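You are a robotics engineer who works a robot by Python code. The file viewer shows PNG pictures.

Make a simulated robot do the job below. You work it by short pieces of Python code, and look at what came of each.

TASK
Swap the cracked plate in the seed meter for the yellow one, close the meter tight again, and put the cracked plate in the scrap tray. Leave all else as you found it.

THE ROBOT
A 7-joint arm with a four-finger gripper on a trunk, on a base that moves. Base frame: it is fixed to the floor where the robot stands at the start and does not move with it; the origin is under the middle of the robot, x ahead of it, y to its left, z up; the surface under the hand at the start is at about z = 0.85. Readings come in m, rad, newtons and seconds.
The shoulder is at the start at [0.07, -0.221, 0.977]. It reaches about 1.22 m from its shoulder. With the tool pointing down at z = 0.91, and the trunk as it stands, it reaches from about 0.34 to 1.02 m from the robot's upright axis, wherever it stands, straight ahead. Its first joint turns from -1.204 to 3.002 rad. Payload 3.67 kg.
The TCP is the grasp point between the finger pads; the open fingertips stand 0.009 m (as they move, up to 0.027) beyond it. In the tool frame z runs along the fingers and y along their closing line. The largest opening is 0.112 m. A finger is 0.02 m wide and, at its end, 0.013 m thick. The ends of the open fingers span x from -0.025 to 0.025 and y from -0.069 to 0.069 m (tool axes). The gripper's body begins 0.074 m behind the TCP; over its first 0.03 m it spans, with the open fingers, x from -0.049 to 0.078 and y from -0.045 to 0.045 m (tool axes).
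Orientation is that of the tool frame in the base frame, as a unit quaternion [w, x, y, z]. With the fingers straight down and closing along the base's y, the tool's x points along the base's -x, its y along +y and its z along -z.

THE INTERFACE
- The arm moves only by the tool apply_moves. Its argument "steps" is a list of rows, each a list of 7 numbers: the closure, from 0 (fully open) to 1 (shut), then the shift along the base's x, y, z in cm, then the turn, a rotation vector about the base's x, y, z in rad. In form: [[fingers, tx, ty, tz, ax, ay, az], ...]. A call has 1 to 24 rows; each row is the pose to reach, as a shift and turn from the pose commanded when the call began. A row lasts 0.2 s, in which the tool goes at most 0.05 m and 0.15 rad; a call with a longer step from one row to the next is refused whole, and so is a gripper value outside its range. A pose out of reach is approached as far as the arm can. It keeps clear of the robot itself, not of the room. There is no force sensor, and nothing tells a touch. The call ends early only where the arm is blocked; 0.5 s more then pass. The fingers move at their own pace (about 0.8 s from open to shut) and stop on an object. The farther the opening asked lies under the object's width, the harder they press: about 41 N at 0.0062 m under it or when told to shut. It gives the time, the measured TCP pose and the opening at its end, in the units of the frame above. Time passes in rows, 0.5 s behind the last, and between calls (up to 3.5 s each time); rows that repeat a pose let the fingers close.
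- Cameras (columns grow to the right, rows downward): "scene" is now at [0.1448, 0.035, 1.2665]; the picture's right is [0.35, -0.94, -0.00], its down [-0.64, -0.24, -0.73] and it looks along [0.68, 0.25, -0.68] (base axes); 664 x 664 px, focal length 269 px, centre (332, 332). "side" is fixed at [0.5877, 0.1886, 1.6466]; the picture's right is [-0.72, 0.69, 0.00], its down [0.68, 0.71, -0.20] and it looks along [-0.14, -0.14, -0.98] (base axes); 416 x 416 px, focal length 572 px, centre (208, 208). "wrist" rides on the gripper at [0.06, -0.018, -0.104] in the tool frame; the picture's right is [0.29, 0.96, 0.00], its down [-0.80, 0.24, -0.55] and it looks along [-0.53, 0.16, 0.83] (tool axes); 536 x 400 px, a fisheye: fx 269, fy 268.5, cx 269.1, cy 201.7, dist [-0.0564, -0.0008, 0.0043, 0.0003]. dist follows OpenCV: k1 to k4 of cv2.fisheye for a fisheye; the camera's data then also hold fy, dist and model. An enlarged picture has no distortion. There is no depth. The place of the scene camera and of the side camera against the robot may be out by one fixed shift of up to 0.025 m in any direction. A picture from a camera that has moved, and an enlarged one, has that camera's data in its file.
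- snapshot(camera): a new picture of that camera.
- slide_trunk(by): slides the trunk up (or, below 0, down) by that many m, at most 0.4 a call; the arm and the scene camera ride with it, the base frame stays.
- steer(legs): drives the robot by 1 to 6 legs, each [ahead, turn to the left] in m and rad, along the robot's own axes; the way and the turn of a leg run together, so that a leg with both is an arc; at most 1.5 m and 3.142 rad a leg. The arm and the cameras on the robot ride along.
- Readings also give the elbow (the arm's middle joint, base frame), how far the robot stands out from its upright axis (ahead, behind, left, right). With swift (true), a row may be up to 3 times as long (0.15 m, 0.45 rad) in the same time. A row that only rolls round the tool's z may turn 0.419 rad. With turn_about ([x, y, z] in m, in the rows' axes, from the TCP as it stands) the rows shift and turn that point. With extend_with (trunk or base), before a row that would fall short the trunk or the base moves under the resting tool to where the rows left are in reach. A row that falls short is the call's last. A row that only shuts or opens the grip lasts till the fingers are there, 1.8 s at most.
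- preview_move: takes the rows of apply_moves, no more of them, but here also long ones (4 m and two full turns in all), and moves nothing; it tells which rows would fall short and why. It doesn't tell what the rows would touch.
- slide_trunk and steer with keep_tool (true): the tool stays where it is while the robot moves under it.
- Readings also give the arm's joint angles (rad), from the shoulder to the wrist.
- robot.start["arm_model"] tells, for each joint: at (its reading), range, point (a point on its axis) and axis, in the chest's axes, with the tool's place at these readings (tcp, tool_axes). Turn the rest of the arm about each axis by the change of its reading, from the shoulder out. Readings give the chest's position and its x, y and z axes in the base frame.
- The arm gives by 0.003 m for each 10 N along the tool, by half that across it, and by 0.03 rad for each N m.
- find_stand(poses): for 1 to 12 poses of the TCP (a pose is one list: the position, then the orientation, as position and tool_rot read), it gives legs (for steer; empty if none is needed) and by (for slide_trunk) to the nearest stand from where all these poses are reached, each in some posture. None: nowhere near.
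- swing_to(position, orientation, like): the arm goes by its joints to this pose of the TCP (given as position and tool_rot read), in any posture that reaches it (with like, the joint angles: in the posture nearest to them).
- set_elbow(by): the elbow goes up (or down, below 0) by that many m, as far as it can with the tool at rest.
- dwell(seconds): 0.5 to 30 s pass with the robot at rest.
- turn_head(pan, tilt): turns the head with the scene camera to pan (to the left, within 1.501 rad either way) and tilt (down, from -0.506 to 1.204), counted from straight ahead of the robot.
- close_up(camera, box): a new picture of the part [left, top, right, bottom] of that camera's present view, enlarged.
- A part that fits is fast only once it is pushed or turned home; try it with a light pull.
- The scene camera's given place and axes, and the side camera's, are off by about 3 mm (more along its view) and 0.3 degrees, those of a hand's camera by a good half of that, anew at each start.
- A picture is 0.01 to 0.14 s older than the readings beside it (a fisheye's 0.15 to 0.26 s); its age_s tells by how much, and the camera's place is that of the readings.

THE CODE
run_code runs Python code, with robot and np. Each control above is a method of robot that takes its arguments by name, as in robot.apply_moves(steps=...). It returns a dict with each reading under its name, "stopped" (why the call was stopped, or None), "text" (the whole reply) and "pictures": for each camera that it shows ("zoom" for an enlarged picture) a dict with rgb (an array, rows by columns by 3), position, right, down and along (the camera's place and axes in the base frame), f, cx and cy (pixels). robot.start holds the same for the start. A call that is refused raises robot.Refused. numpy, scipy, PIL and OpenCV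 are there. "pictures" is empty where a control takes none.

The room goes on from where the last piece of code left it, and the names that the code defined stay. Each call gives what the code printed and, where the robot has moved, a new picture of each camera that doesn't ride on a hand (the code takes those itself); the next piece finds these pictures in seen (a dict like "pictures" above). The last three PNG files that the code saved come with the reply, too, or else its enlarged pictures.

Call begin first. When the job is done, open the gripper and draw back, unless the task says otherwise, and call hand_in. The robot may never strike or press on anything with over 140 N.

Request:
begin()

```text
The code runs in /workdir/runs/start0.
t: 0.0
position: [0.6334, -0.0493, 1.1156]
tool_rot: [0.0, 0.0, 1.0, 0.0]
width: 0.1119
joint angles: [2.937, 0.033, 0.375, 1.768, -0.113, -1.197, 0.403]
elbow: [0.2086, -0.2261, 1.4798]
trunk travel left (down, up): [-0.425, 0.415]
robot x, y, heading: [-0.0016, 0.0025, 0.001]
stands out: [0.695, 0.28, 0.3, 0.301]
chest position: [0.0014, -0.0002, 0.9767]
chest axes: [[1.0, 0.0, -0.0001], [0.0, 1.0, 0.0002], [0.0001, -0.0002, 1.0]]
head pan, tilt: [0.356, 0.754]
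at 0 s; pictures: scene, side
```

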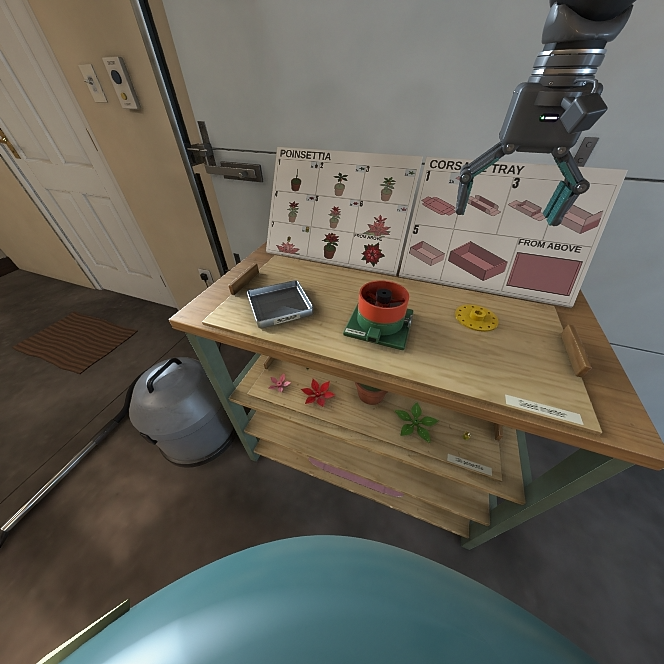

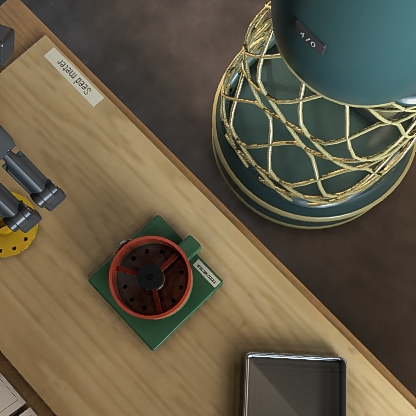

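```python
print(robot.start.keys())
print(robot.start['arm_model'])
r=robot.close_up(camera='scene',box=[330,265,430,365])
print(r['text'])
r=robot.close_up(camera='side',box=[80,205,230,355])
r=robot.close_up(camera='scene',box=[440,280,520,360])
```

```text
dict_keys(['stopped', 'text', 't', 'position', 'tool_rot', 'width', 'joint angles', 'elbow', 'trunk travel left (down, up)', 'robot x, y, heading', 'stands out', 'chest position', 'chest axes', 'head pan, tilt', 'pictures', 'arm_model'])
{'at': [2.93669, 0.03386, 0.37559, 1.76802, -0.11345, -1.19642, 0.40369], 'range': [[-1.15192, 2.96706], [-0.40143, 2.56563], [-2.56563, 2.56563], [0.03491, 2.51327], [-2.86234, 2.86234], [-2.00713, 2.00713], [-3.00197, 3.00197]], 'point': [[0.0699, -0.136, 0.0001], [0.0699, -0.2213, 0.0001], [0.1016, -0.2265, 0.1528], [0.2089, -0.2253, 0.5025], [0.3542, -0.1677, 0.4802], [0.6335, -0.0482, 0.361], [0.6336, -0.0482, 0.306]], 'axis': [[0.0, -1.0, 0.0002], [0.9791, 0.0, -0.2033], [0.2031, -0.0336, 0.9786], [-0.3528, 0.9298, 0.1052], [0.8559, 0.3661, -0.3654], [0.3934, -0.9194, 0.0002], [0.0004, -0.0001, -1.0]], 'slides': [False, False, False, False, False, False, False], 'tcp': [0.6336, -0.0482, 0.1395], 'tool_axes': [[-1.0, -0.0006, -0.0004], [-0.0006, 1.0, -0.0001], [0.0004, -0.0001, -1.0]]}
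6.64 times; it has an f, cx and cy of its own
at 0 s; pictures: 002_zoom.png, 003_zoom.png, 004_zoom.png
```

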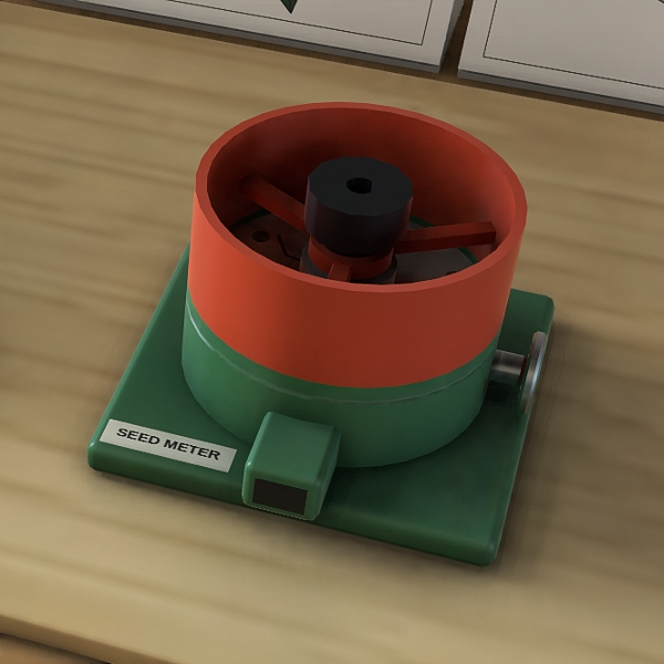

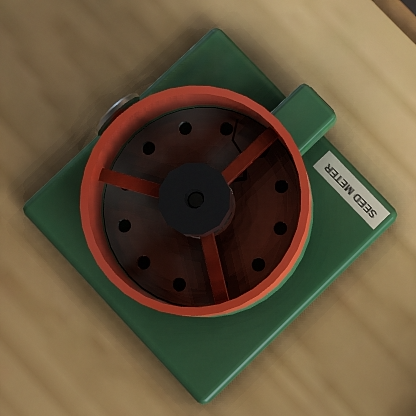

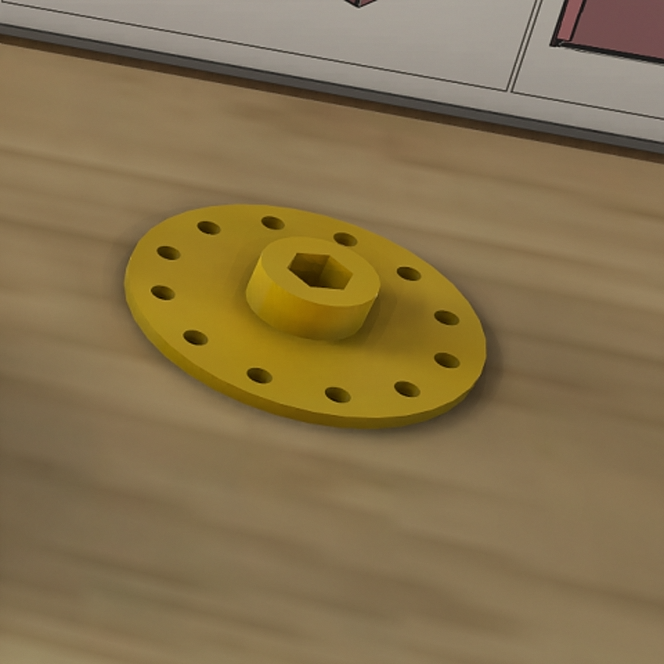

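```python
from PIL import Image
import cv2
from scipy.spatial.transform import Rotation as R
def save(p,name,scale=1):
    im=Image.fromarray(p['rgb'] if isinstance(p,dict) else p)
    if scale!=1: im=im.resize((int(im.width*scale),int(im.height*scale)),Image.LANCZOS)
    im.save(name)
r=robot.snapshot(camera='wrist'); print(r['text']); p=r['pictures']['wrist']; print({k:v for k,v in p.items() if k!='rgb'})
save(p,'w.png',2)
r=robot.close_up(camera='scene',box=[220,250,330,360]); save(r['pictures']['zoom'],'tray.png'); print({k:v for k,v in r['pictures']['zoom'].items() if k!='rgb'})
print({k:v for k,v in robot.start['pictures']['scene'].items() if k!='rgb'})
print({k:v for k,v in robot.start['pictures']['side'].items() if k!='rgb'})
```

```text
taken
{'position': array([ 0.5744, -0.066 ,  1.2221]), 'right': array([-2.879e-01,  9.576e-01, -5.000e-04]), 'down': array([0.7964, 0.2397, 0.5552]), 'along': array([ 0.5318,  0.1594, -0.8317]), 'f': 269.0, 'cx': 269.1, 'cy': 201.7, 'fy': 268.5, 'dist': array([-0.0564, -0.0008,  0.0043,  0.0003]), 'model': 'fisheye', 'age_s': 0.193}
{'position': array([0.1448, 0.035 , 1.2665]), 'right': array([ 3.492e-01, -9.370e-01, -3.000e-04]), 'down': array([-0.6411, -0.2388, -0.7293]), 'along': array([ 0.6834,  0.2549, -0.6842]), 'f': 1623.4, 'cx': 676.1, 'cy': 495.0, 'age_s': 0.137}
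{'position': array([0.1448, 0.035 , 1.2665]), 'right': array([ 3.492e-01, -9.370e-01, -3.000e-04]), 'down': array([-0.6411, -0.2388, -0.7293]), 'along': array([ 0.6834,  0.2549, -0.6842]), 'f': 268.9, 'cx': 332.0, 'cy': 332.0, 'age_s': 0.137}
{'position': array([0.5877, 0.1886, 1.6466]), 'right': array([-0.7228,  0.6911,  0.    ]), 'down': array([ 0.6771,  0.7082, -0.1999]), 'along': array([-0.1382, -0.1445, -0.9798]), 'f': 571.5, 'cx': 208.0, 'cy': 208.0, 'age_s': 0.138}
at 0 s; pictures: w.png, tray.png
```

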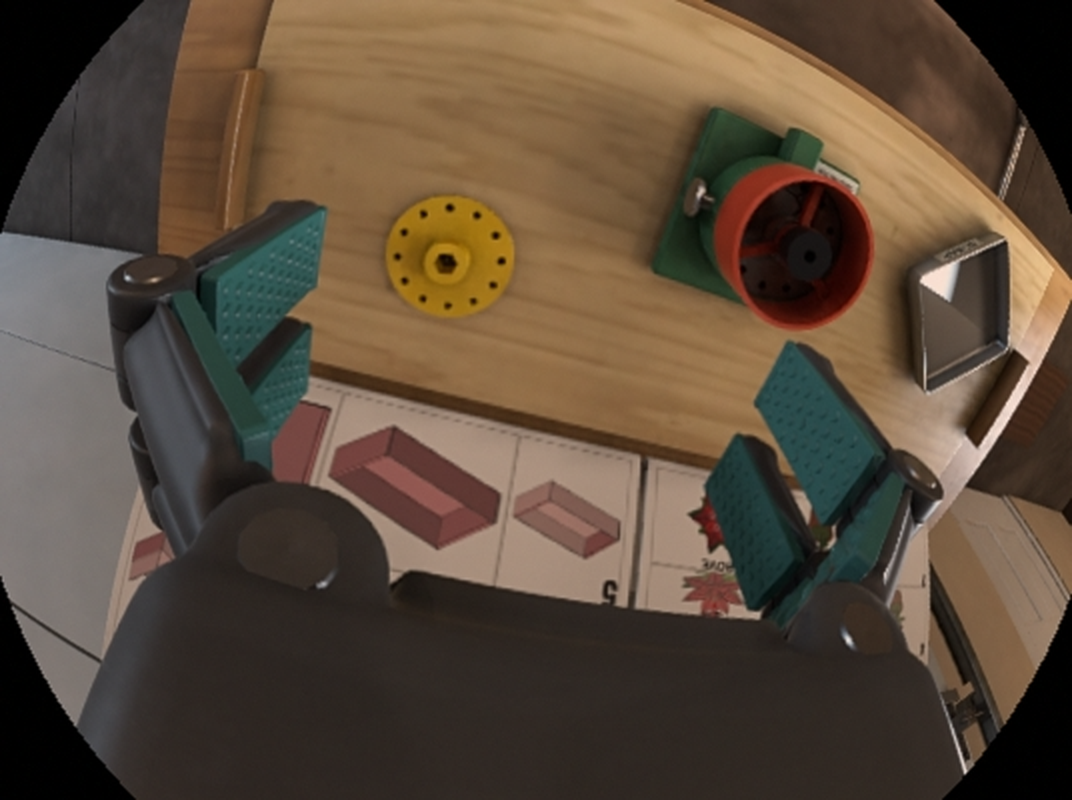

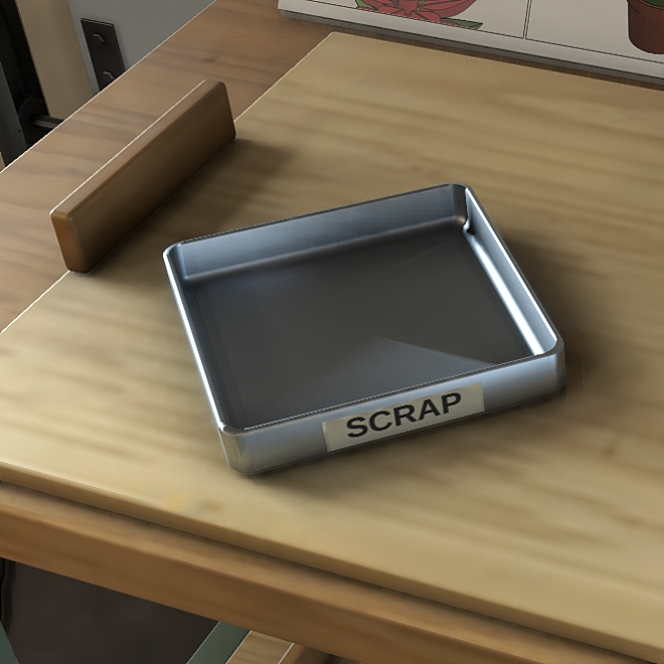

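```python
def ray(p,u,v):
    if p.get('model')=='fisheye':
        K=np.array([[p['f'],0,p['cx']],[0,p['fy'],p['cy']],[0,0,1.]])
        x,y=cv2.fisheye.undistortPoints(np.array([[[u,v]]],float),K,np.array(p['dist'],float))[0,0]
    else:
        x=(u-p['cx'])/p['f']; y=(v-p['cy'])/p.get('fy',p['f'])
    d=np.array(p['right'])*x+np.array(p['down'])*y+np.array(p['along'])
    return np.array(p['position']),d/np.linalg.norm(d)
def onz(p,u,v,z):
    o,d=ray(p,u,v); return o+d*(z-o[2])/d[2]
def proj(p,X):
    X=np.atleast_2d(X)-np.array(p['position'])
    c=np.stack([X@np.array(p['right']),X@np.array(p['down']),X@np.array(p['along'])],1)
    if p.get('model')=='fisheye':
        r=np.hypot(c[:,0],c[:,1]); th=np.arctan2(r,c[:,2]); k=p['dist']
        td=th*(1+k[0]*th**2+k[1]*th**4+k[2]*th**6+k[3]*th**8)
        return np.stack([p['f']*td*c[:,0]/r+p['cx'],p['fy']*td*c[:,1]/r+p['cy']],1)
    return np.stack([p['f']*c[:,0]/c[:,2]+p['cx'],p.get('fy',p['f'])*c[:,1]/c[:,2]+p['cy']],1)
def tri(rays):
    A=np.zeros((3,3));b=np.zeros(3)
    for o,d in rays:
        M=np.eye(3)-np.outer(d,d);A+=M;b+=M@o
    X=np.linalg.solve(A,b)
    return X,[float(np.linalg.norm(np.cross(X-o,d))) for o,d in rays]
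w0=p; sc=robot.start['pictures']['scene']; sd=robot.start['pictures']['side']
print('knob',tri([ray(w0,809/2,257/2),ray(sc,330+358/6.64,265+185/6.64),ray(sd,80+195/2.773,205+200/2.773)]))
print('knob',tri([ray(sc,330+358/6.64,265+185/6.64),ray(sd,80+195/2.773,205+200/2.773)]))
print('yellow',tri([ray(w0,446/2,263/2),ray(sc,440+320/8.3,280+271/8.3)]))
print(onz(w0,450/2,256/2,0.855))
```

```text
knob (array([0.60133102, 0.09846278, 0.95638586]), [0.004810469686816791, 0.005212494857573854, 0.0027790855744938645])
knob (array([0.5998606 , 0.09677565, 0.95398686]), [0.003159822546473699, 0.0031598225464736654])
yellow (array([ 0.6963013 , -0.09968664,  0.88933303]), [0.008099503050166844, 0.008099503050166844])
[ 0.7053103  -0.09296537  0.855     ]
at 0 s; pictures: none, as the robot has not moved
```

```python
def Rq(q): return R.from_quat([q[1],q[2],q[3],q[0]])
R0=Rq([0,0,1,0])
def Ryaw(a): return R.from_rotvec([0,0,np.radians(a)])*R0
S={'pos':np.array(robot.start['position'],float),'rot':R0,'g':0.0,'last':robot.start}
def yaw_of(r):
    return np.degrees((Rq(r['tool_rot'])*R0.inv()).as_rotvec())
def rep(r):
    print('t',r['t'],'pos',np.round(r['position'],4),'rv',np.round(yaw_of(r),1),'w',r['width'],'q',r['joint angles'],'stop',r['stopped'])
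def sync(r=None):
    r=r or S['last']; S['pos']=np.array(r['position'],float); S['rot']=Rq(r['tool_rot'])
def move(pos=None,rot=None,g=None,step=0.03,astep=0.12,hold=1,quiet=False,d=None):
    if d is not None: pos=S['pos']+np.array(d,float)
    pos=S['pos'] if pos is None else np.array(pos,float); rot=S['rot'] if rot is None else rot
    g=S['g'] if g is None else g
    p0=S['pos'].copy(); r0=S['rot']
    dp=pos-p0; rv=(rot*r0.inv()).as_rotvec()
    n=max(1,int(np.ceil(max(np.linalg.norm(dp)/step,np.linalg.norm(rv)/astep))))
    fr=[(i+1)/n for i in range(n)]+[1.0]*hold
    f0=0
    while fr:
        ch,fr=fr[:24],fr[24:]
        rows=[[g,*(dp*(f-f0)*100),*(rv*(f-f0))] for f in ch]
        r=robot.apply_moves(steps=[[float(x) for x in row] for row in rows])
        f0=ch[-1]; S['pos']=p0+dp*f0; S['rot']=R.from_rotvec(rv*f0)*r0; S['g']=g; S['last']=r
        if r['stopped']:
            print('STOPPED',r['text']); break
    if not quiet: rep(r)
    return r
def wrist(name=None,scale=2):
    p=robot.snapshot(camera='wrist')['pictures']['wrist']
    if name: save(p,name,scale)
    return p
def zoom(cam,box,name=None):
    p=robot.close_up(camera=cam,box=[int(b) for b in box])['pictures']['zoom']
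    if name: save(p,name)
    return p
r=move([0.60,0.10,1.10]); print(r['text'])
w1=wrist('w1.png')
```

```text
t 1.9 pos [0.5997 0.0997 1.1006] rv [0. 0. 0.] w 0.1119 q [2.871, -0.038, 0.628, 1.717, -0.138, -1.185, 0.67] stop None
t: 1.9
position: [0.5997, 0.0997, 1.1006]
tool_rot: [0.0, 0.0, 1.0, 0.0]
width: 0.1119
joint angles: [2.871, -0.038, 0.628, 1.717, -0.138, -1.185, 0.67]
elbow: [0.2386, -0.1808, 1.4678]
joints allow a turn about the tool's z of: [2.443, -4.538]
trunk travel left (down, up): [-0.425, 0.415]
robot x, y, heading: [-0.0016, 0.0025, 0.001]
stands out: [0.665, 0.28, 0.3, 0.3]
chest position: [0.0015, -0.0002, 0.9765]
chest axes: [[1.0, 0.0, -0.0003], [0.0, 1.0, 0.0002], [0.0003, -0.0002, 1.0]]
head pan, tilt: [0.356, 0.754]
at 2 s; pictures: scene, side, w1.png
```

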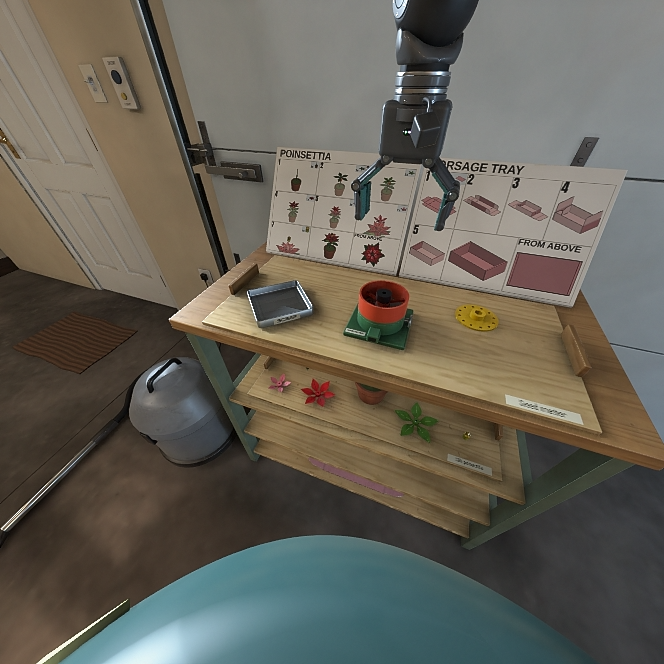

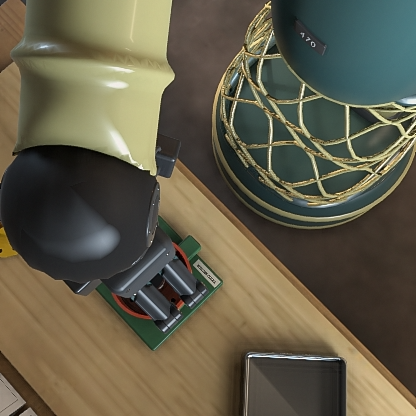

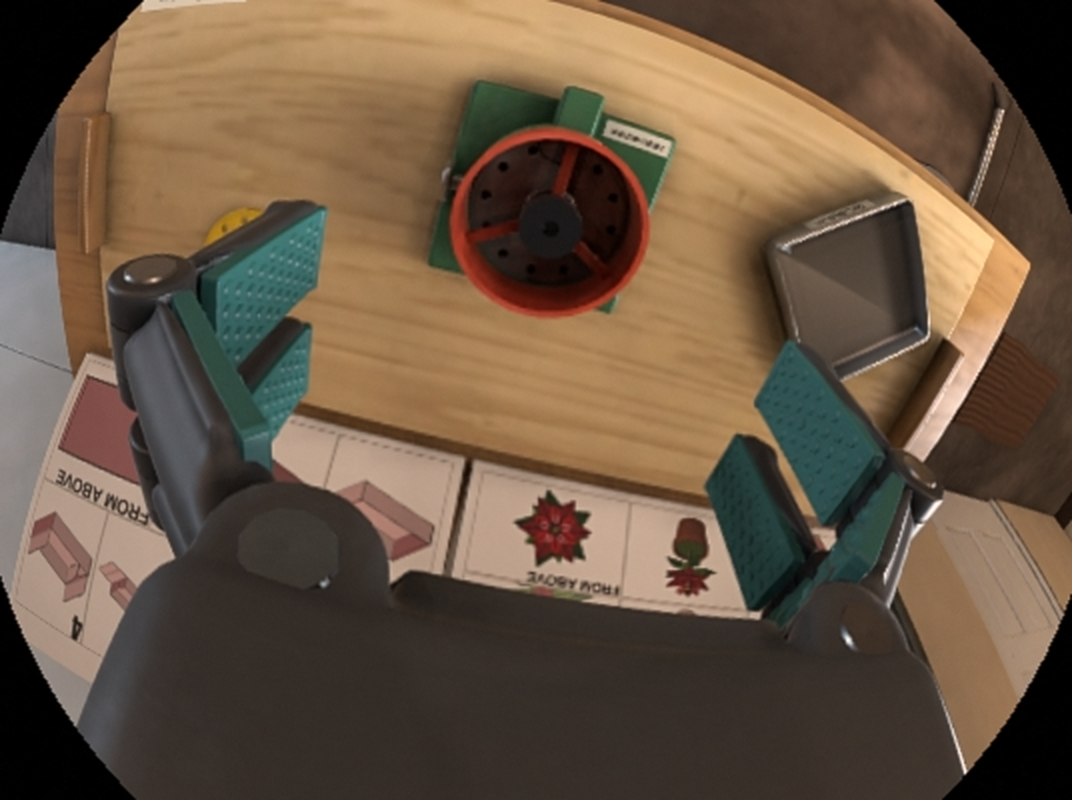

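```python
def wz(X,half=60,name=None):
    p=wrist(); u,v=proj(p,X)[0]
    u=np.clip(u,half,536-half); v=np.clip(v,half,400-half)
    return zoom('wrist',[u-half,v-half,u+half,v+half],name)
M=np.array([0.60,0.10,0.93])
move([0.64,0.115,1.06]); z1=wz(M,90,'z1.png'); print({k:v for k,v in z1.items() if k!='rgb'}, z1['rgb'].shape)
move([0.53,0.09,1.04]); z2=wz(M,90,'z2.png')
move([0.60,0.03,1.04]); z3=wz(M,90,'z3.png')
```

```text
t 3.0 pos [0.6393 0.1153 1.0598] rv [0.  0.1 0. ] w 0.1119 q [2.782, -0.086, 0.604, 1.662, -0.148, -1.14, 0.658] stop None
{'position': array([0.5801, 0.0976, 1.1636]), 'right': array([-0.2884,  0.9575,  0.0021]), 'down': array([0.7972, 0.2389, 0.5544]), 'along': array([ 0.5304,  0.1616, -0.8323]), 'f': 546.1, 'cx': 284.4, 'cy': 580.2, 'age_s': 0.19} (536, 536, 3)
t 4.2 pos [0.5283 0.0904 1.042 ] rv [ 0.  -0.2  0. ] w 0.1119 q [2.855, 0.08, 0.763, 1.948, -0.295, -1.054, 0.88] stop None
t 5.6 pos [0.6015 0.0297 1.0409] rv [0.1 0.1 0.2] w 0.1119 q [2.752, 0.18, 0.71, 1.871, -0.426, -1.114, 0.834] stop None
at 6 s; pictures: scene, side, z1.png, z2.png, z3.png
```

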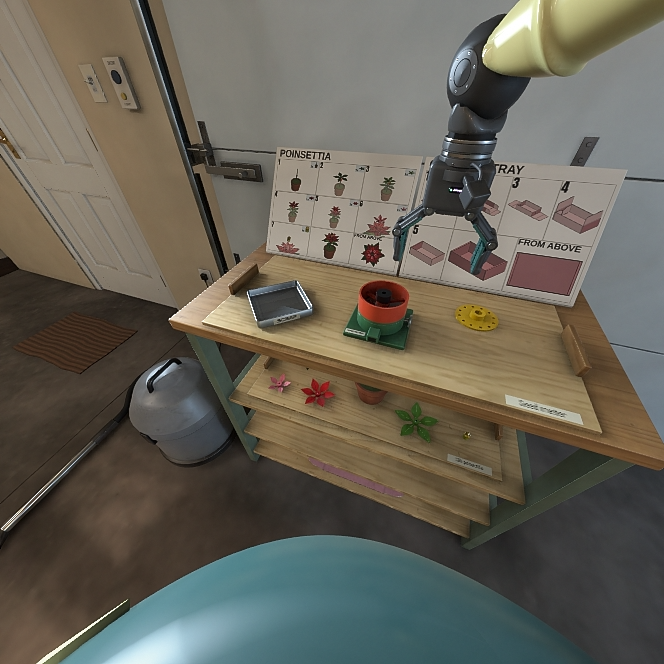

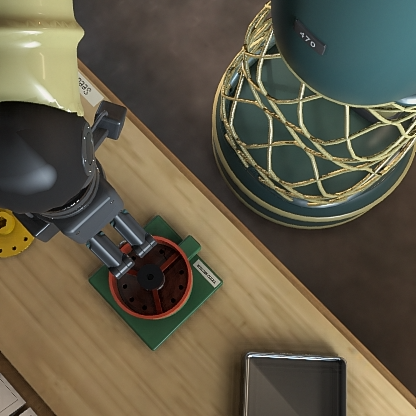

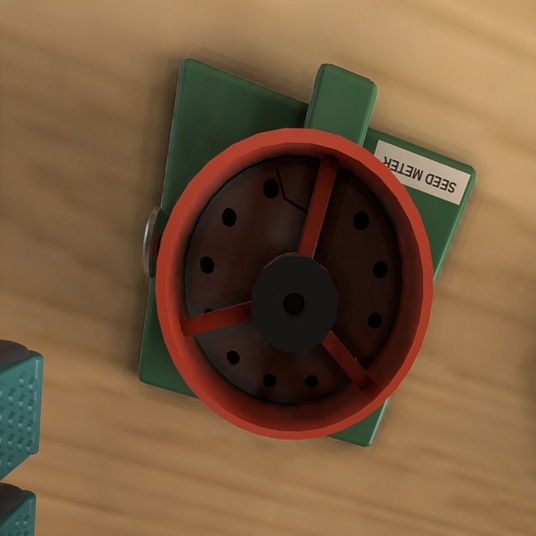

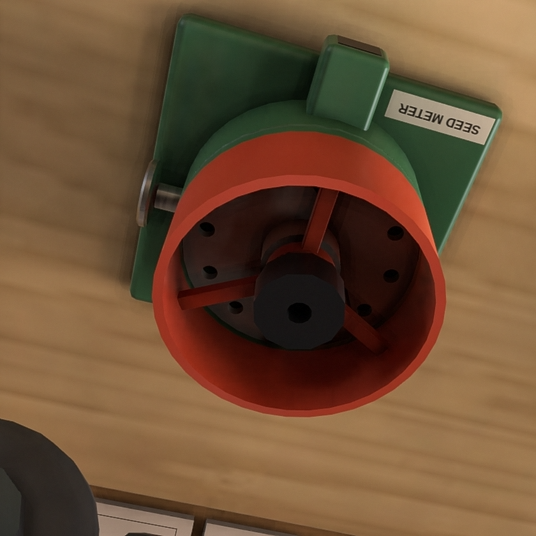

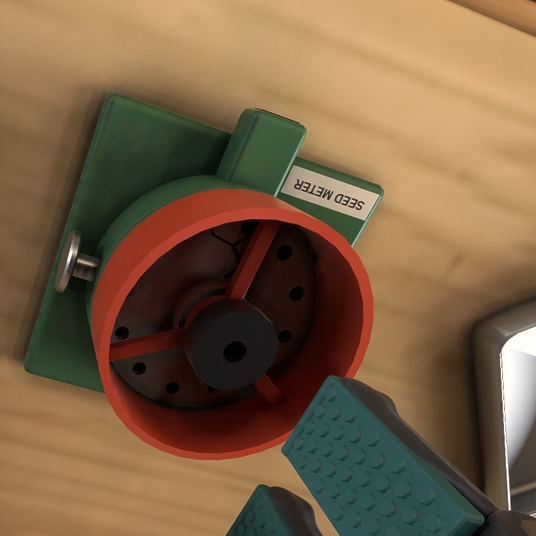

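```python
from scipy.optimize import least_squares
K,e=tri([ray(z1,294,303),ray(z2,299.5,312.5),ray(z3,234.5,351)]);print('knob top',K,e)
print('corner1',tri([ray(z1,184,60),ray(z2,183,15),ray(z3,110,95)]))
print('corner2',tri([ray(z1,475,167),ray(z2,501,107),ray(z3,383,187)]))
print('corner3',tri([ray(z1,139,380),ray(z2,132,296),ray(z3,25,369)]))
def fitcirc(obs,x0,fixz=None):
    def res(x):
        z=x[2] if fixz is None else fixz
        return np.concatenate([[np.hypot(*(onz(p,u,v,z)[:2]-x[:2]))-x[3] for u,v in pts] for p,pts in obs]+[[1e-6*(x[2]-x0[2])]])
    s=least_squares(res,x0); return np.round(s.x,4),np.round(np.abs(s.fun).max(),4)
print('rim',fitcirc([(z1,[(156,280),(300,128),(433,285),(295,439)]),(z2,[(153,300),(300,175),(446,300),(300,416)]),(z3,[(373,310),(260,206),(200,460),(98,360)])],[0.6,0.1,0.95,0.055]))
print('knob',fitcirc([(z1,[(251,303),(337,303),(294,351),(294,257)]),(z2,[(254,312),(344,312),(299,349),(299,275)]),(z3,[(277,350),(232,390),(191,352)])],[0.6,0.1,0.95,0.017]))
for nm,pp in [('z1',z1),('z2',z2),('z3',z3)]:
    im=(255*(pp['rgb']/255.)**0.5).astype(np.uint8)
    save(im[130:460,110:440],nm+'.png',3)
```

```text
knob top [0.60361221 0.10930186 0.94431565] [0.0005101494662047752, 0.00036109294423937644, 0.00017392010401178496]
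corner1 (array([0.54070971, 0.04471379, 0.86341412]), [0.0007592270792651986, 0.00023584978015245422, 0.0005508430079399109])
corner2 (array([0.53820579, 0.17303178, 0.86609503]), [0.00080092503394059, 0.0004890713734561581, 0.0007607638705966977])
corner3 (array([0.67011149, 0.04600481, 0.86593978]), [0.0005679552437083362, 0.00041995097318597613, 0.0006346967279229636])
rim (array([0.6045, 0.1097, 0.941 , 0.0506]), np.float64(0.0008))
knob (array([0.6046, 0.1096, 0.9436, 0.0156]), np.float64(0.0008))
at 6 s; pictures: z1.png, z2.png, z3.png
```

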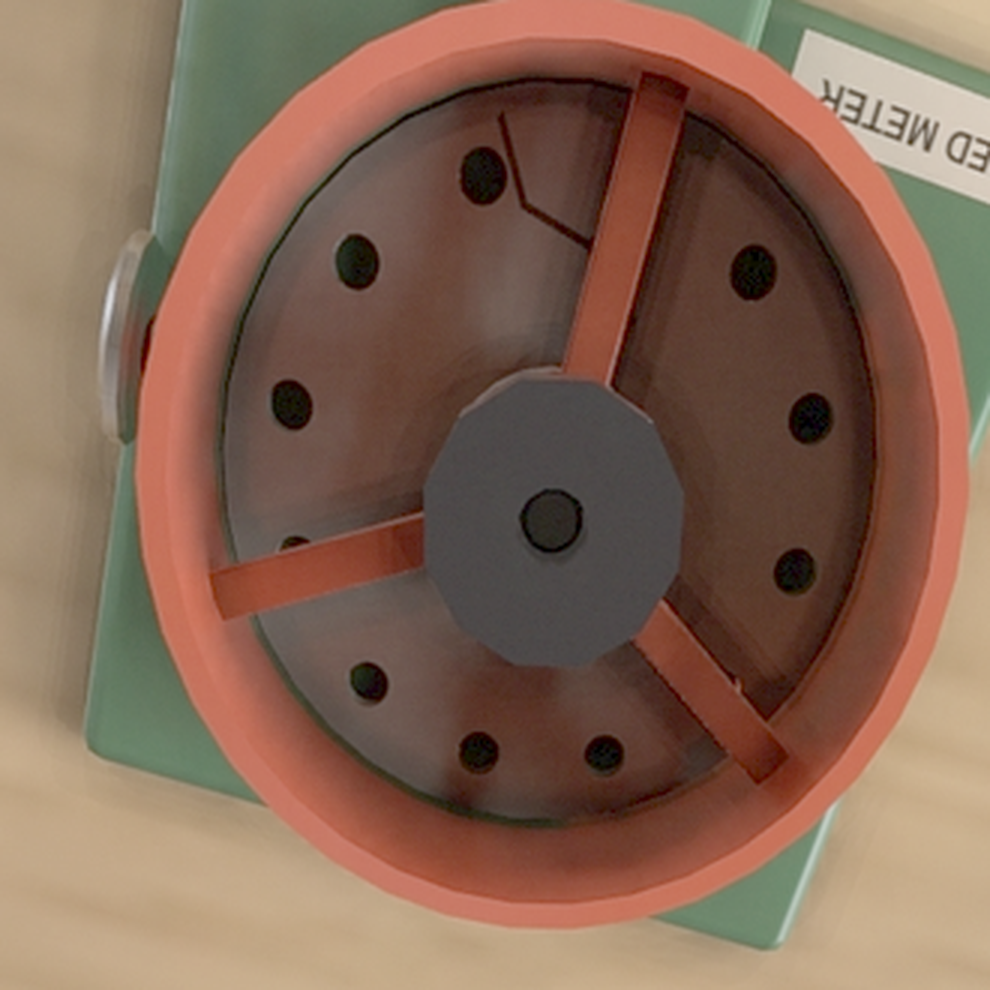

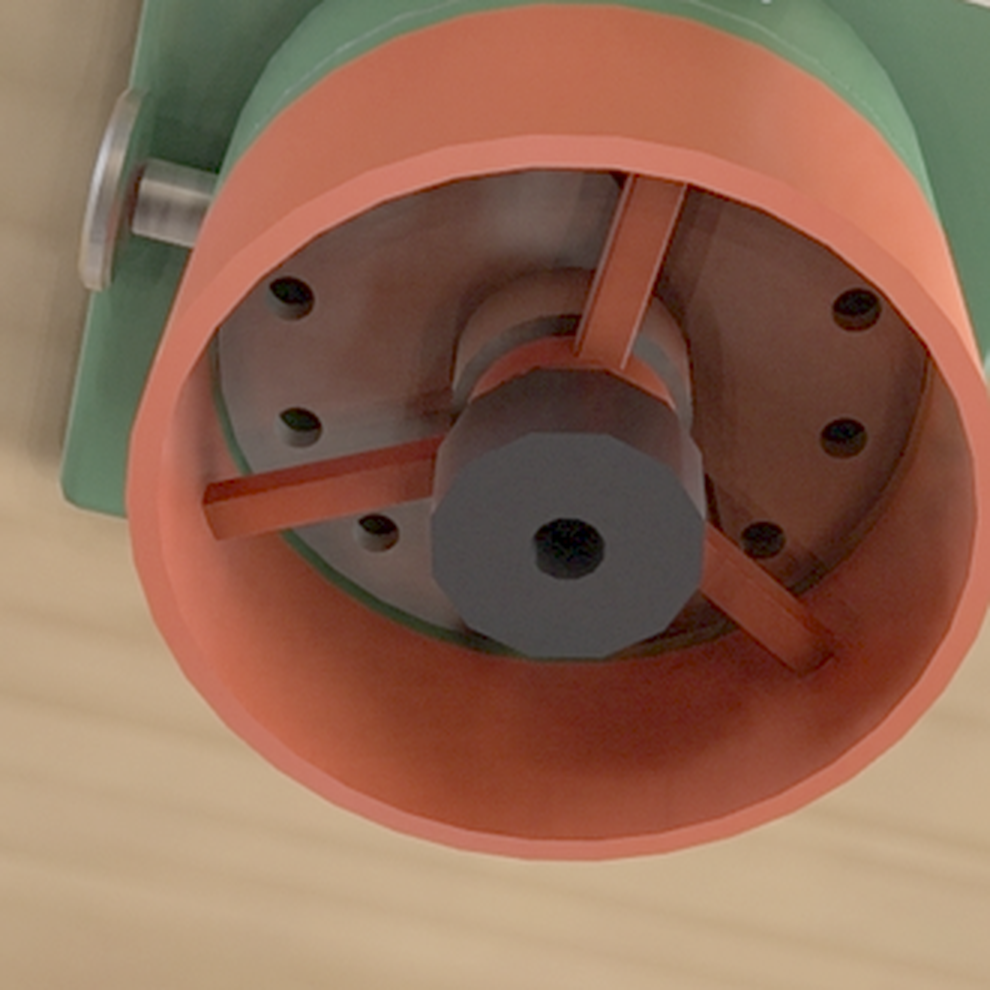

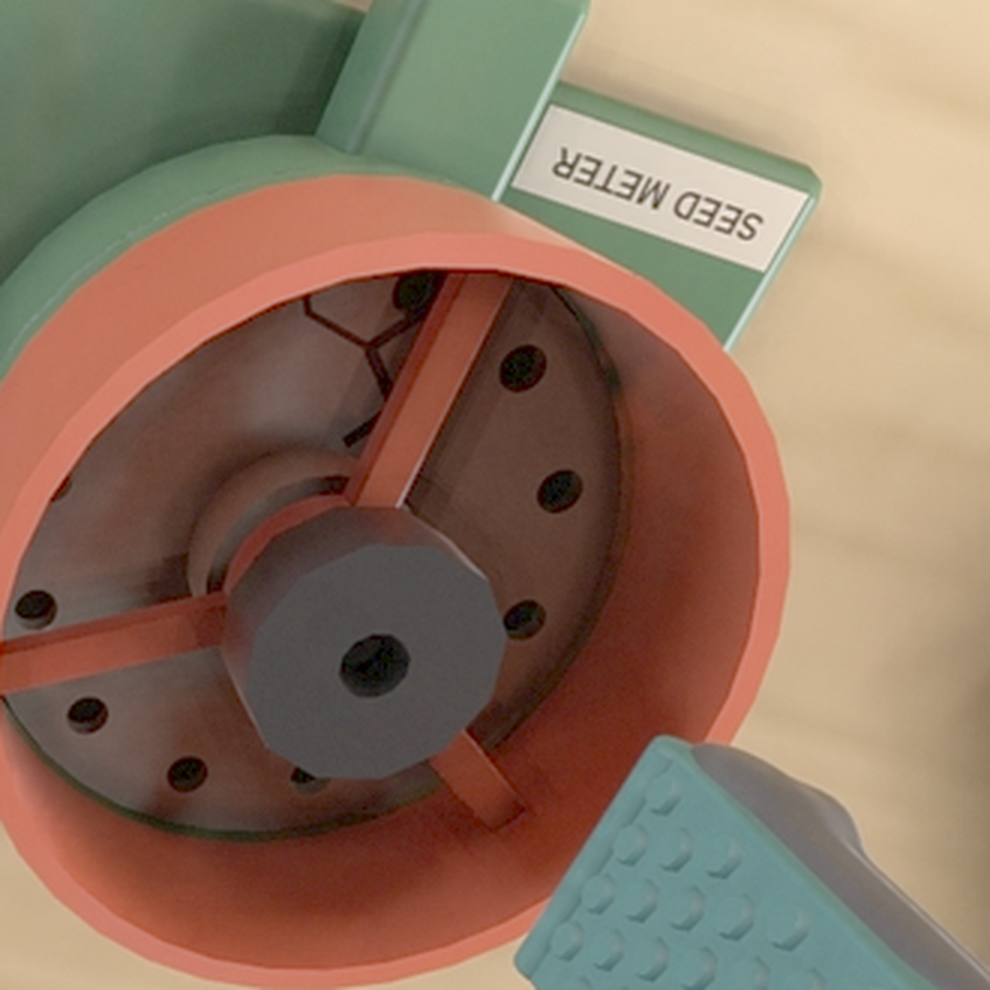

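```python
K=np.array([0.604,0.1095,0.944])
views=[]
def wz2(X,half=60,name=None):
    p=wz(X,half,name); p['tp']=np.array(S['last']['position']); p['tr']=Rq(S['last']['tool_rot']); return p
for yw in [0,-90,90,180]:
    move([K[0],K[1],1.03],Ryaw(yw),hold=3) if yw!=90 else (move([K[0],K[1],1.03],Ryaw(0)),move([K[0],K[1],1.03],Ryaw(90),hold=3))
    views.append(wz2(K,90))
save(np.vstack([np.hstack([v['rgb'] for v in views[:2]]),np.hstack([v['rgb'] for v in views[2:]])]),'v.png')
print([proj(v,K) for v in views])
```

```text
t 6.9 pos [0.6044 0.1114 1.0304] rv [0.  0.  0.1] w 0.1119 q [2.707, 0.056, 0.771, 1.78, -0.379, -1.105, 0.887] stop None
t 10.3 pos [0.6049 0.11   1.0304] rv [  0.    0.  -89.9] w 0.1119 q [2.84, -0.11, 0.586, 1.78, -0.089, -1.051, 2.204] stop None
t 13.6 pos [0.6042 0.1107 1.0299] rv [ 0.  -0.2  0. ] w 0.1119 q [2.599, 0.154, 0.913, 1.782, -0.562, -1.173, 1.042] stop None
t 17.1 pos [0.6041 0.1103 1.0299] rv [-0. -0. 90.] w 0.1119 q [2.335, 0.293, 1.23, 1.782, -0.866, -1.377, -0.281] stop None
t 20.6 pos [0.6037 0.1105 1.0304] rv [ -0.   -0.  179.9] w 0.1119 q [2.112, 0.339, 1.494, 1.784, -1.052, -1.569, -1.716] stop None
[array([[272.47255445, 312.59413863]]), array([[268.90951502, 310.48314745]]), array([[270.21582797, 310.85833848]]), array([[267.21406672, 312.27055579]])]
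at 21 s; pictures: scene, side, v.png
```

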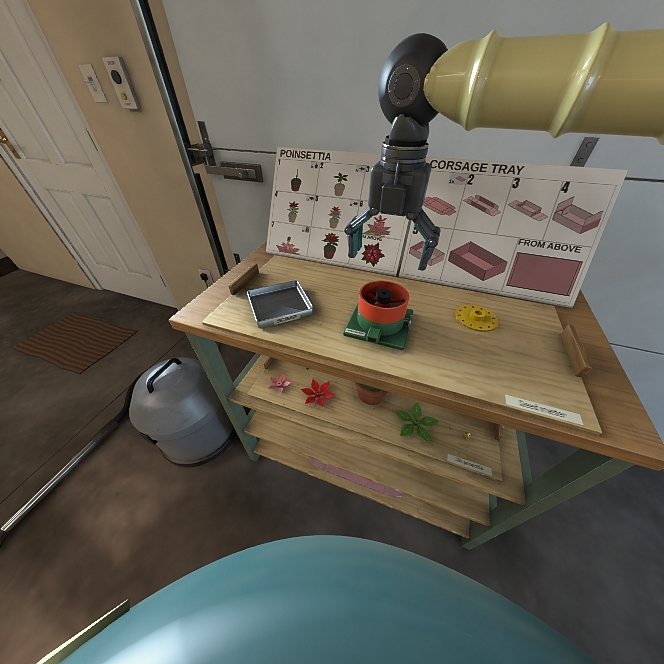

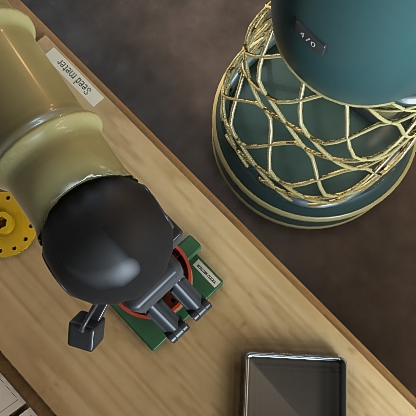

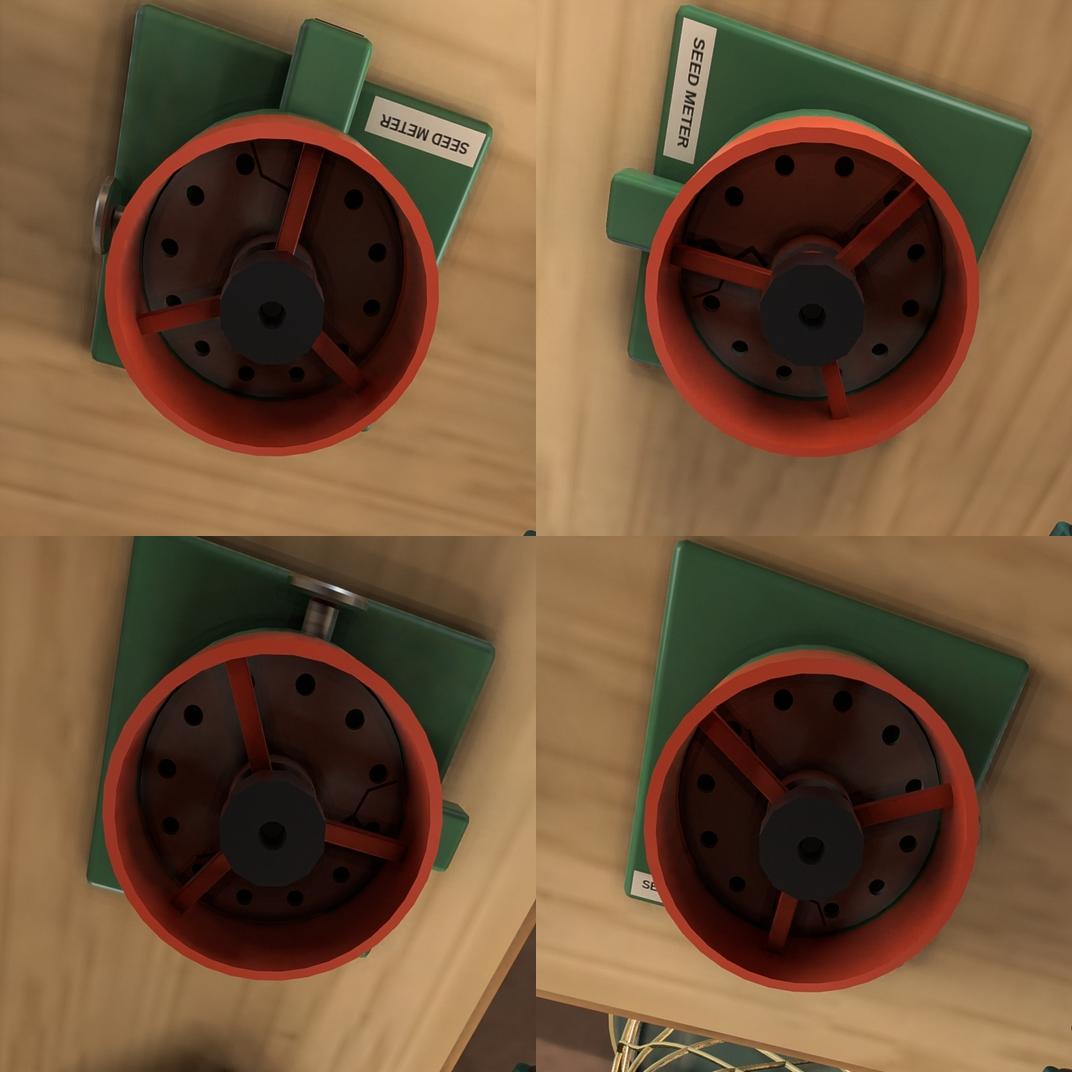

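```python
allv=views+[z1,z2,z3]
def blob(p,u,v,rad=9):
    g=p['rgb'].astype(float).sum(2); u0,v0=int(round(u)),int(round(v))
    sub=g[v0-rad-6:v0+rad+7,u0-rad-6:u0+rad+7]
    sub=cv2.GaussianBlur(sub,(0,0),1.0)
    lo=sub[rad+6-4:rad+6+5,rad+6-4:rad+6+5].min(); hi=np.median(sub)
    m=(sub<(lo+hi)/2).astype(np.uint8)
    n,lab,st,c=cv2.connectedComponentsWithStats(m)
    best=min(range(1,n),key=lambda i:np.hypot(*(c[i]-(rad+6))))
    return c[best]+[u0-rad-6,v0-rad-6],st[best,4]
kn=[(271,314),(275,314),(272,298),(275,313),(294,303),(299.5,312.5),(234.5,351)]
tiles=[]
for p,(u,v) in zip(allv,kn):
    c=(255*(p['rgb']/255.)**0.45).astype(np.uint8)[int(v)-60:int(v)+60,int(u)-60:int(u)+60]
    tiles.append(cv2.resize(c,None,fx=3,fy=3,interpolation=cv2.INTER_CUBIC))
    print(blob(p,u,v,12))
tiles.append(np.zeros_like(tiles[0]))
save(np.vstack([np.hstack(tiles[:4]),np.hstack(tiles[4:])]),'v.png')
print(tri([ray(views[0],195,195),ray(z1,229,217),ray(views[1],711-536,303),ray(views[2],354,719-536)]))
print(tri([ray(views[0],245,164),ray(z1,271,188),ray(views[1],711-536,303),ray(views[2],378,773-536)]))
```

```text
(array([271.55136268, 313.90985325]), np.int32(477))
(array([275.97021277, 315.35319149]), np.int32(470))
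(array([272.05725191, 298.44274809]), np.int32(524))
(array([274.54455446, 313.47920792]), np.int32(505))
(array([293.75061728, 303.89382716]), np.int32(405))
(array([299.07027027, 312.33513514]), np.int32(370))
(array([234.3915493 , 351.36901408]), np.int32(355))
(array([0.58317937, 0.07740069, 0.88545695]), [0.006349350495736578, 0.0040884311622773496, 0.011103178311949763, 0.0017670319763609403])
(array([0.57285726, 0.08927555, 0.90190907]), [0.0013119608377800504, 0.0012251013900331724, 0.0015107154963218165, 0.002100496250266724])
at 21 s; pictures: v.png
```

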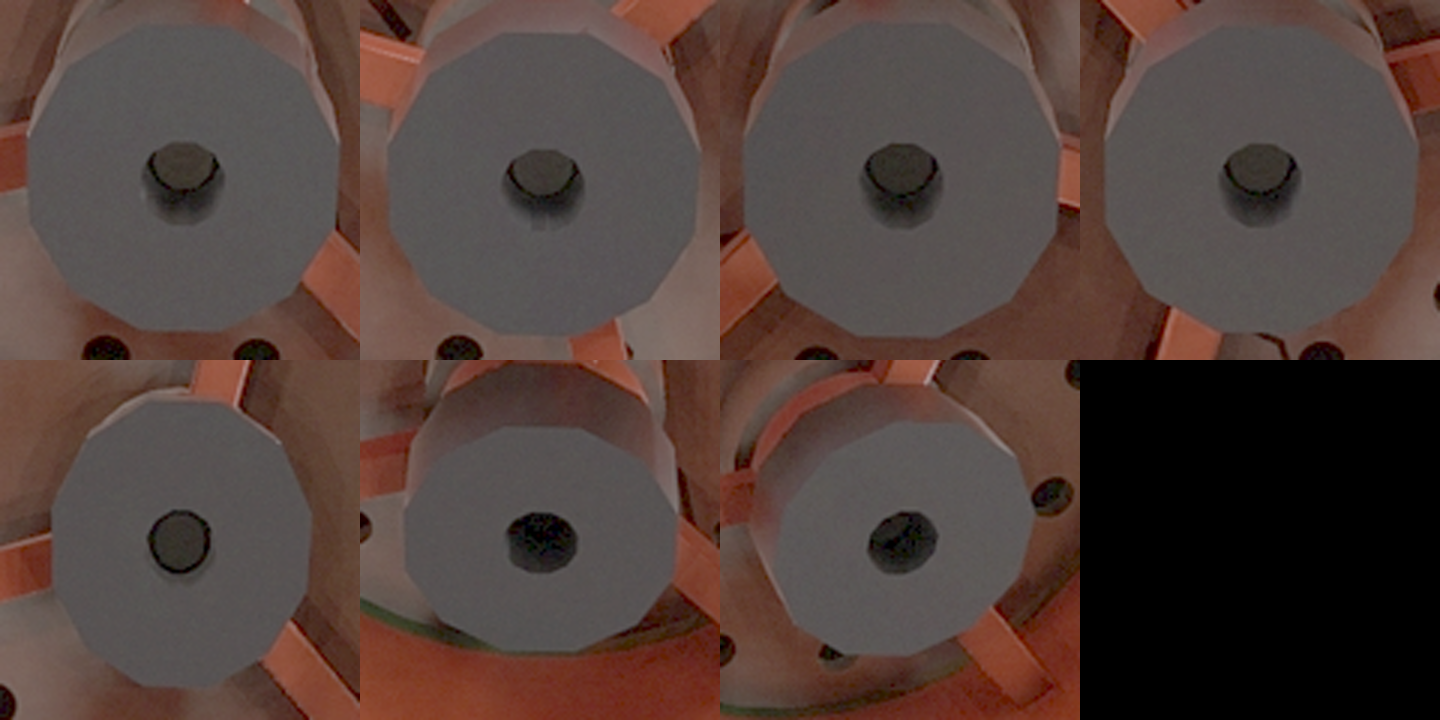

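```python
kn=[(271+3/3-.33,314+4/3-.33),(275+3/3-.33,314+9.5/3-.33),(272+2/3-.33,298+5/3-.33),(275+0/3-.33,313+5/3-.33),(294+0.5/3-.33,303+6/3-.33),(299+2/3-.33,312+3/3-.33),(234+3/3-.33,351+3/3-.33)]
def corr(p,c):
    q=dict(p); B=np.array([p['right'],p['down'],p['along']]).T
    q['position']=np.array(p['position'])+B@c[:3]
    B2=B@R.from_rotvec(c[3:6]).as_matrix(); q['right'],q['down'],q['along']=B2.T
    return q
def holes(x): 
    a=np.radians(x[4]+30*np.arange(12)); return np.stack([x[0]+x[3]*np.cos(a),x[1]+x[3]*np.sin(a),np.full(12,x[2])],1)
H0=[0.604,0.1095,0.901,0.037,3]
obs=[]
for i,p in enumerate(allv):
    uv=proj(p,holes(H0))
    for j,(u,v) in enumerate(uv):
        try: c,a=blob(p,u,v,10)
        except Exception as e: continue
        if np.hypot(*(c-[u,v]))<9 and 120<a<400: obs.append((i,j,c,a))
print(len(obs))
def res(x,ob):
    out=[]
    cv_=[corr(p,x[:6]) for p in allv]; H=holes([x[6],x[7],*x[9:12]])
    for i,j,c,a in ob: out+=list(proj(cv_[i],H[j])[0]-c)
    for p,k in zip(cv_,kn): out+=list(2*(proj(p,x[6:9])[0]-k))
    out+=list(x[:3]/0.002)+list(x[3:6]/0.003)
    return np.array(out)
x0=np.array([0,0,0,0,0,0,0.604,0.1095,0.944,0.901,0.037,3])
s=least_squares(res,x0,args=(obs,),loss='soft_l1',x_scale=[1e-3]*11+[1])
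print(np.round(s.x,4)); print(np.round(s.fun[-20:],1)); print(np.sqrt(np.mean(s.fun**2)))
CAL=s.x[:6].copy()
```

```text
47
[-2.000e-04 -1.000e-03 -4.000e-04 -3.000e-03 -5.800e-03  4.700e-03
  6.047e-01  1.082e-01  9.433e-01  9.028e-01  3.740e-02  1.445e-01]
[-0.7 -0.9 -4.6 -1.7  0.9 15.8  1.3 -4.   0.4  2.3  0.2  1.7 -3.6  0.5
 -0.1 -0.5 -0.2 -1.  -1.9  1.6]
3.181159044442991
at 21 s; pictures: none, as the robot has not moved
```

```python
def settle(s=0.7):
    r=robot.dwell(seconds=s); S['last']=r; return r
views2=[]
for yw in [180,135,90,45,0,-45,-90]:
    move([K[0],K[1],1.03],Ryaw(yw),hold=1,quiet=True)
    a=wz2(K,90); r=settle(1.0); rep(r); b=wz2(K,90); views2.append(b)
    for p in (a,b):
        u,v=proj(p,K)[0]; print('   ',np.round([u,v],1),np.round(blob(p,u+3,v,12)[0],1),p['age_s'],p['position'])
```

```text
t 22.1 pos [0.6037 0.1104 1.0304] rv [ -0.   -0.  179.9] w 0.1119 q [2.112, 0.339, 1.494, 1.784, -1.052, -1.569, -1.716] stop None
    [267.1 312.2] [275.4 314.4] 0.194 [0.6625 0.1287 1.1352]
    [267.  312.6] [275.3 314. ] 0.195 [0.6626 0.1287 1.1352]
t 25.0 pos [0.6056 0.1093 1.0312] rv [-0.000e+00 -1.000e-01  1.351e+02] w 0.1119 q [2.215, 0.326, 1.372, 1.78, -0.97, -1.482, -0.993] stop None
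    [269.8 311. ] [281.2 308. ] 0.164 [0.6591 0.0796 1.1352]
    [269.9 311.1] [281.1 306.7] 0.166 [0.6592 0.0797 1.1352]
t 27.9 pos [0.6046 0.1103 1.0311] rv [ 0.1 -0.1 90. ] w 0.1119 q [2.339, 0.293, 1.227, 1.782, -0.86, -1.377, -0.286] stop None
    [270.2 314.1] [275.9 309.8] 0.168 [0.6214 0.0507 1.1348]
    [270.2 314.4] [274.1 310.8] 0.169 [0.6215 0.0507 1.1349]
t 31.0 pos [0.604  0.1102 1.0315] rv [-0.1  0.2 45.2] w 0.1119 q [2.457, 0.239, 1.084, 1.778, -0.738, -1.285, 0.401] stop None
    [270.  311.8] [273.9 307.4] 0.188 [0.5738 0.0559 1.136 ]
    [270.2 311.9] [271.7 305.1] 0.189 [0.574  0.0559 1.1357]
t 33.9 pos [0.6046 0.1103 1.03  ] rv [0.1 0.1 0.1] w 0.1119 q [2.592, 0.157, 0.918, 1.782, -0.565, -1.176, 1.047] stop None
    [270.7 310.8] [265.1 310.4] 0.175 [0.5443 0.0919 1.1351]
    [268.8 310. ] [261.8 310.5] 0.176 [0.5447 0.0914 1.1348]
t 37.0 pos [0.6036 0.1091 1.0303] rv [  0.1   0.2 -44.8] w 0.1119 q [2.716, 0.049, 0.757, 1.782, -0.36, -1.1, 1.651] stop None
    [268.8 310.2] [267.7 315.2] 0.195 [0.5492 0.1384 1.1361]
    [269.1 312.6] [266.4 318.9] 0.196 [0.5494 0.1381 1.1359]
t 39.7 pos [0.6056 0.11   1.03  ] rv [  0.    0.1 -90. ] w 0.1119 q [2.831, -0.098, 0.595, 1.78, -0.108, -1.052, 2.218] stop None
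    [270.4 311.8] [275.5 319.5] 0.181 [0.5864 0.1695 1.135 ]
    [269.4 311.6] [273.7 318.4] 0.182 [0.5868 0.1696 1.1354]
at 40 s; pictures: scene, side, 069_zoom.png, 072_zoom.png, 075_zoom.png
```

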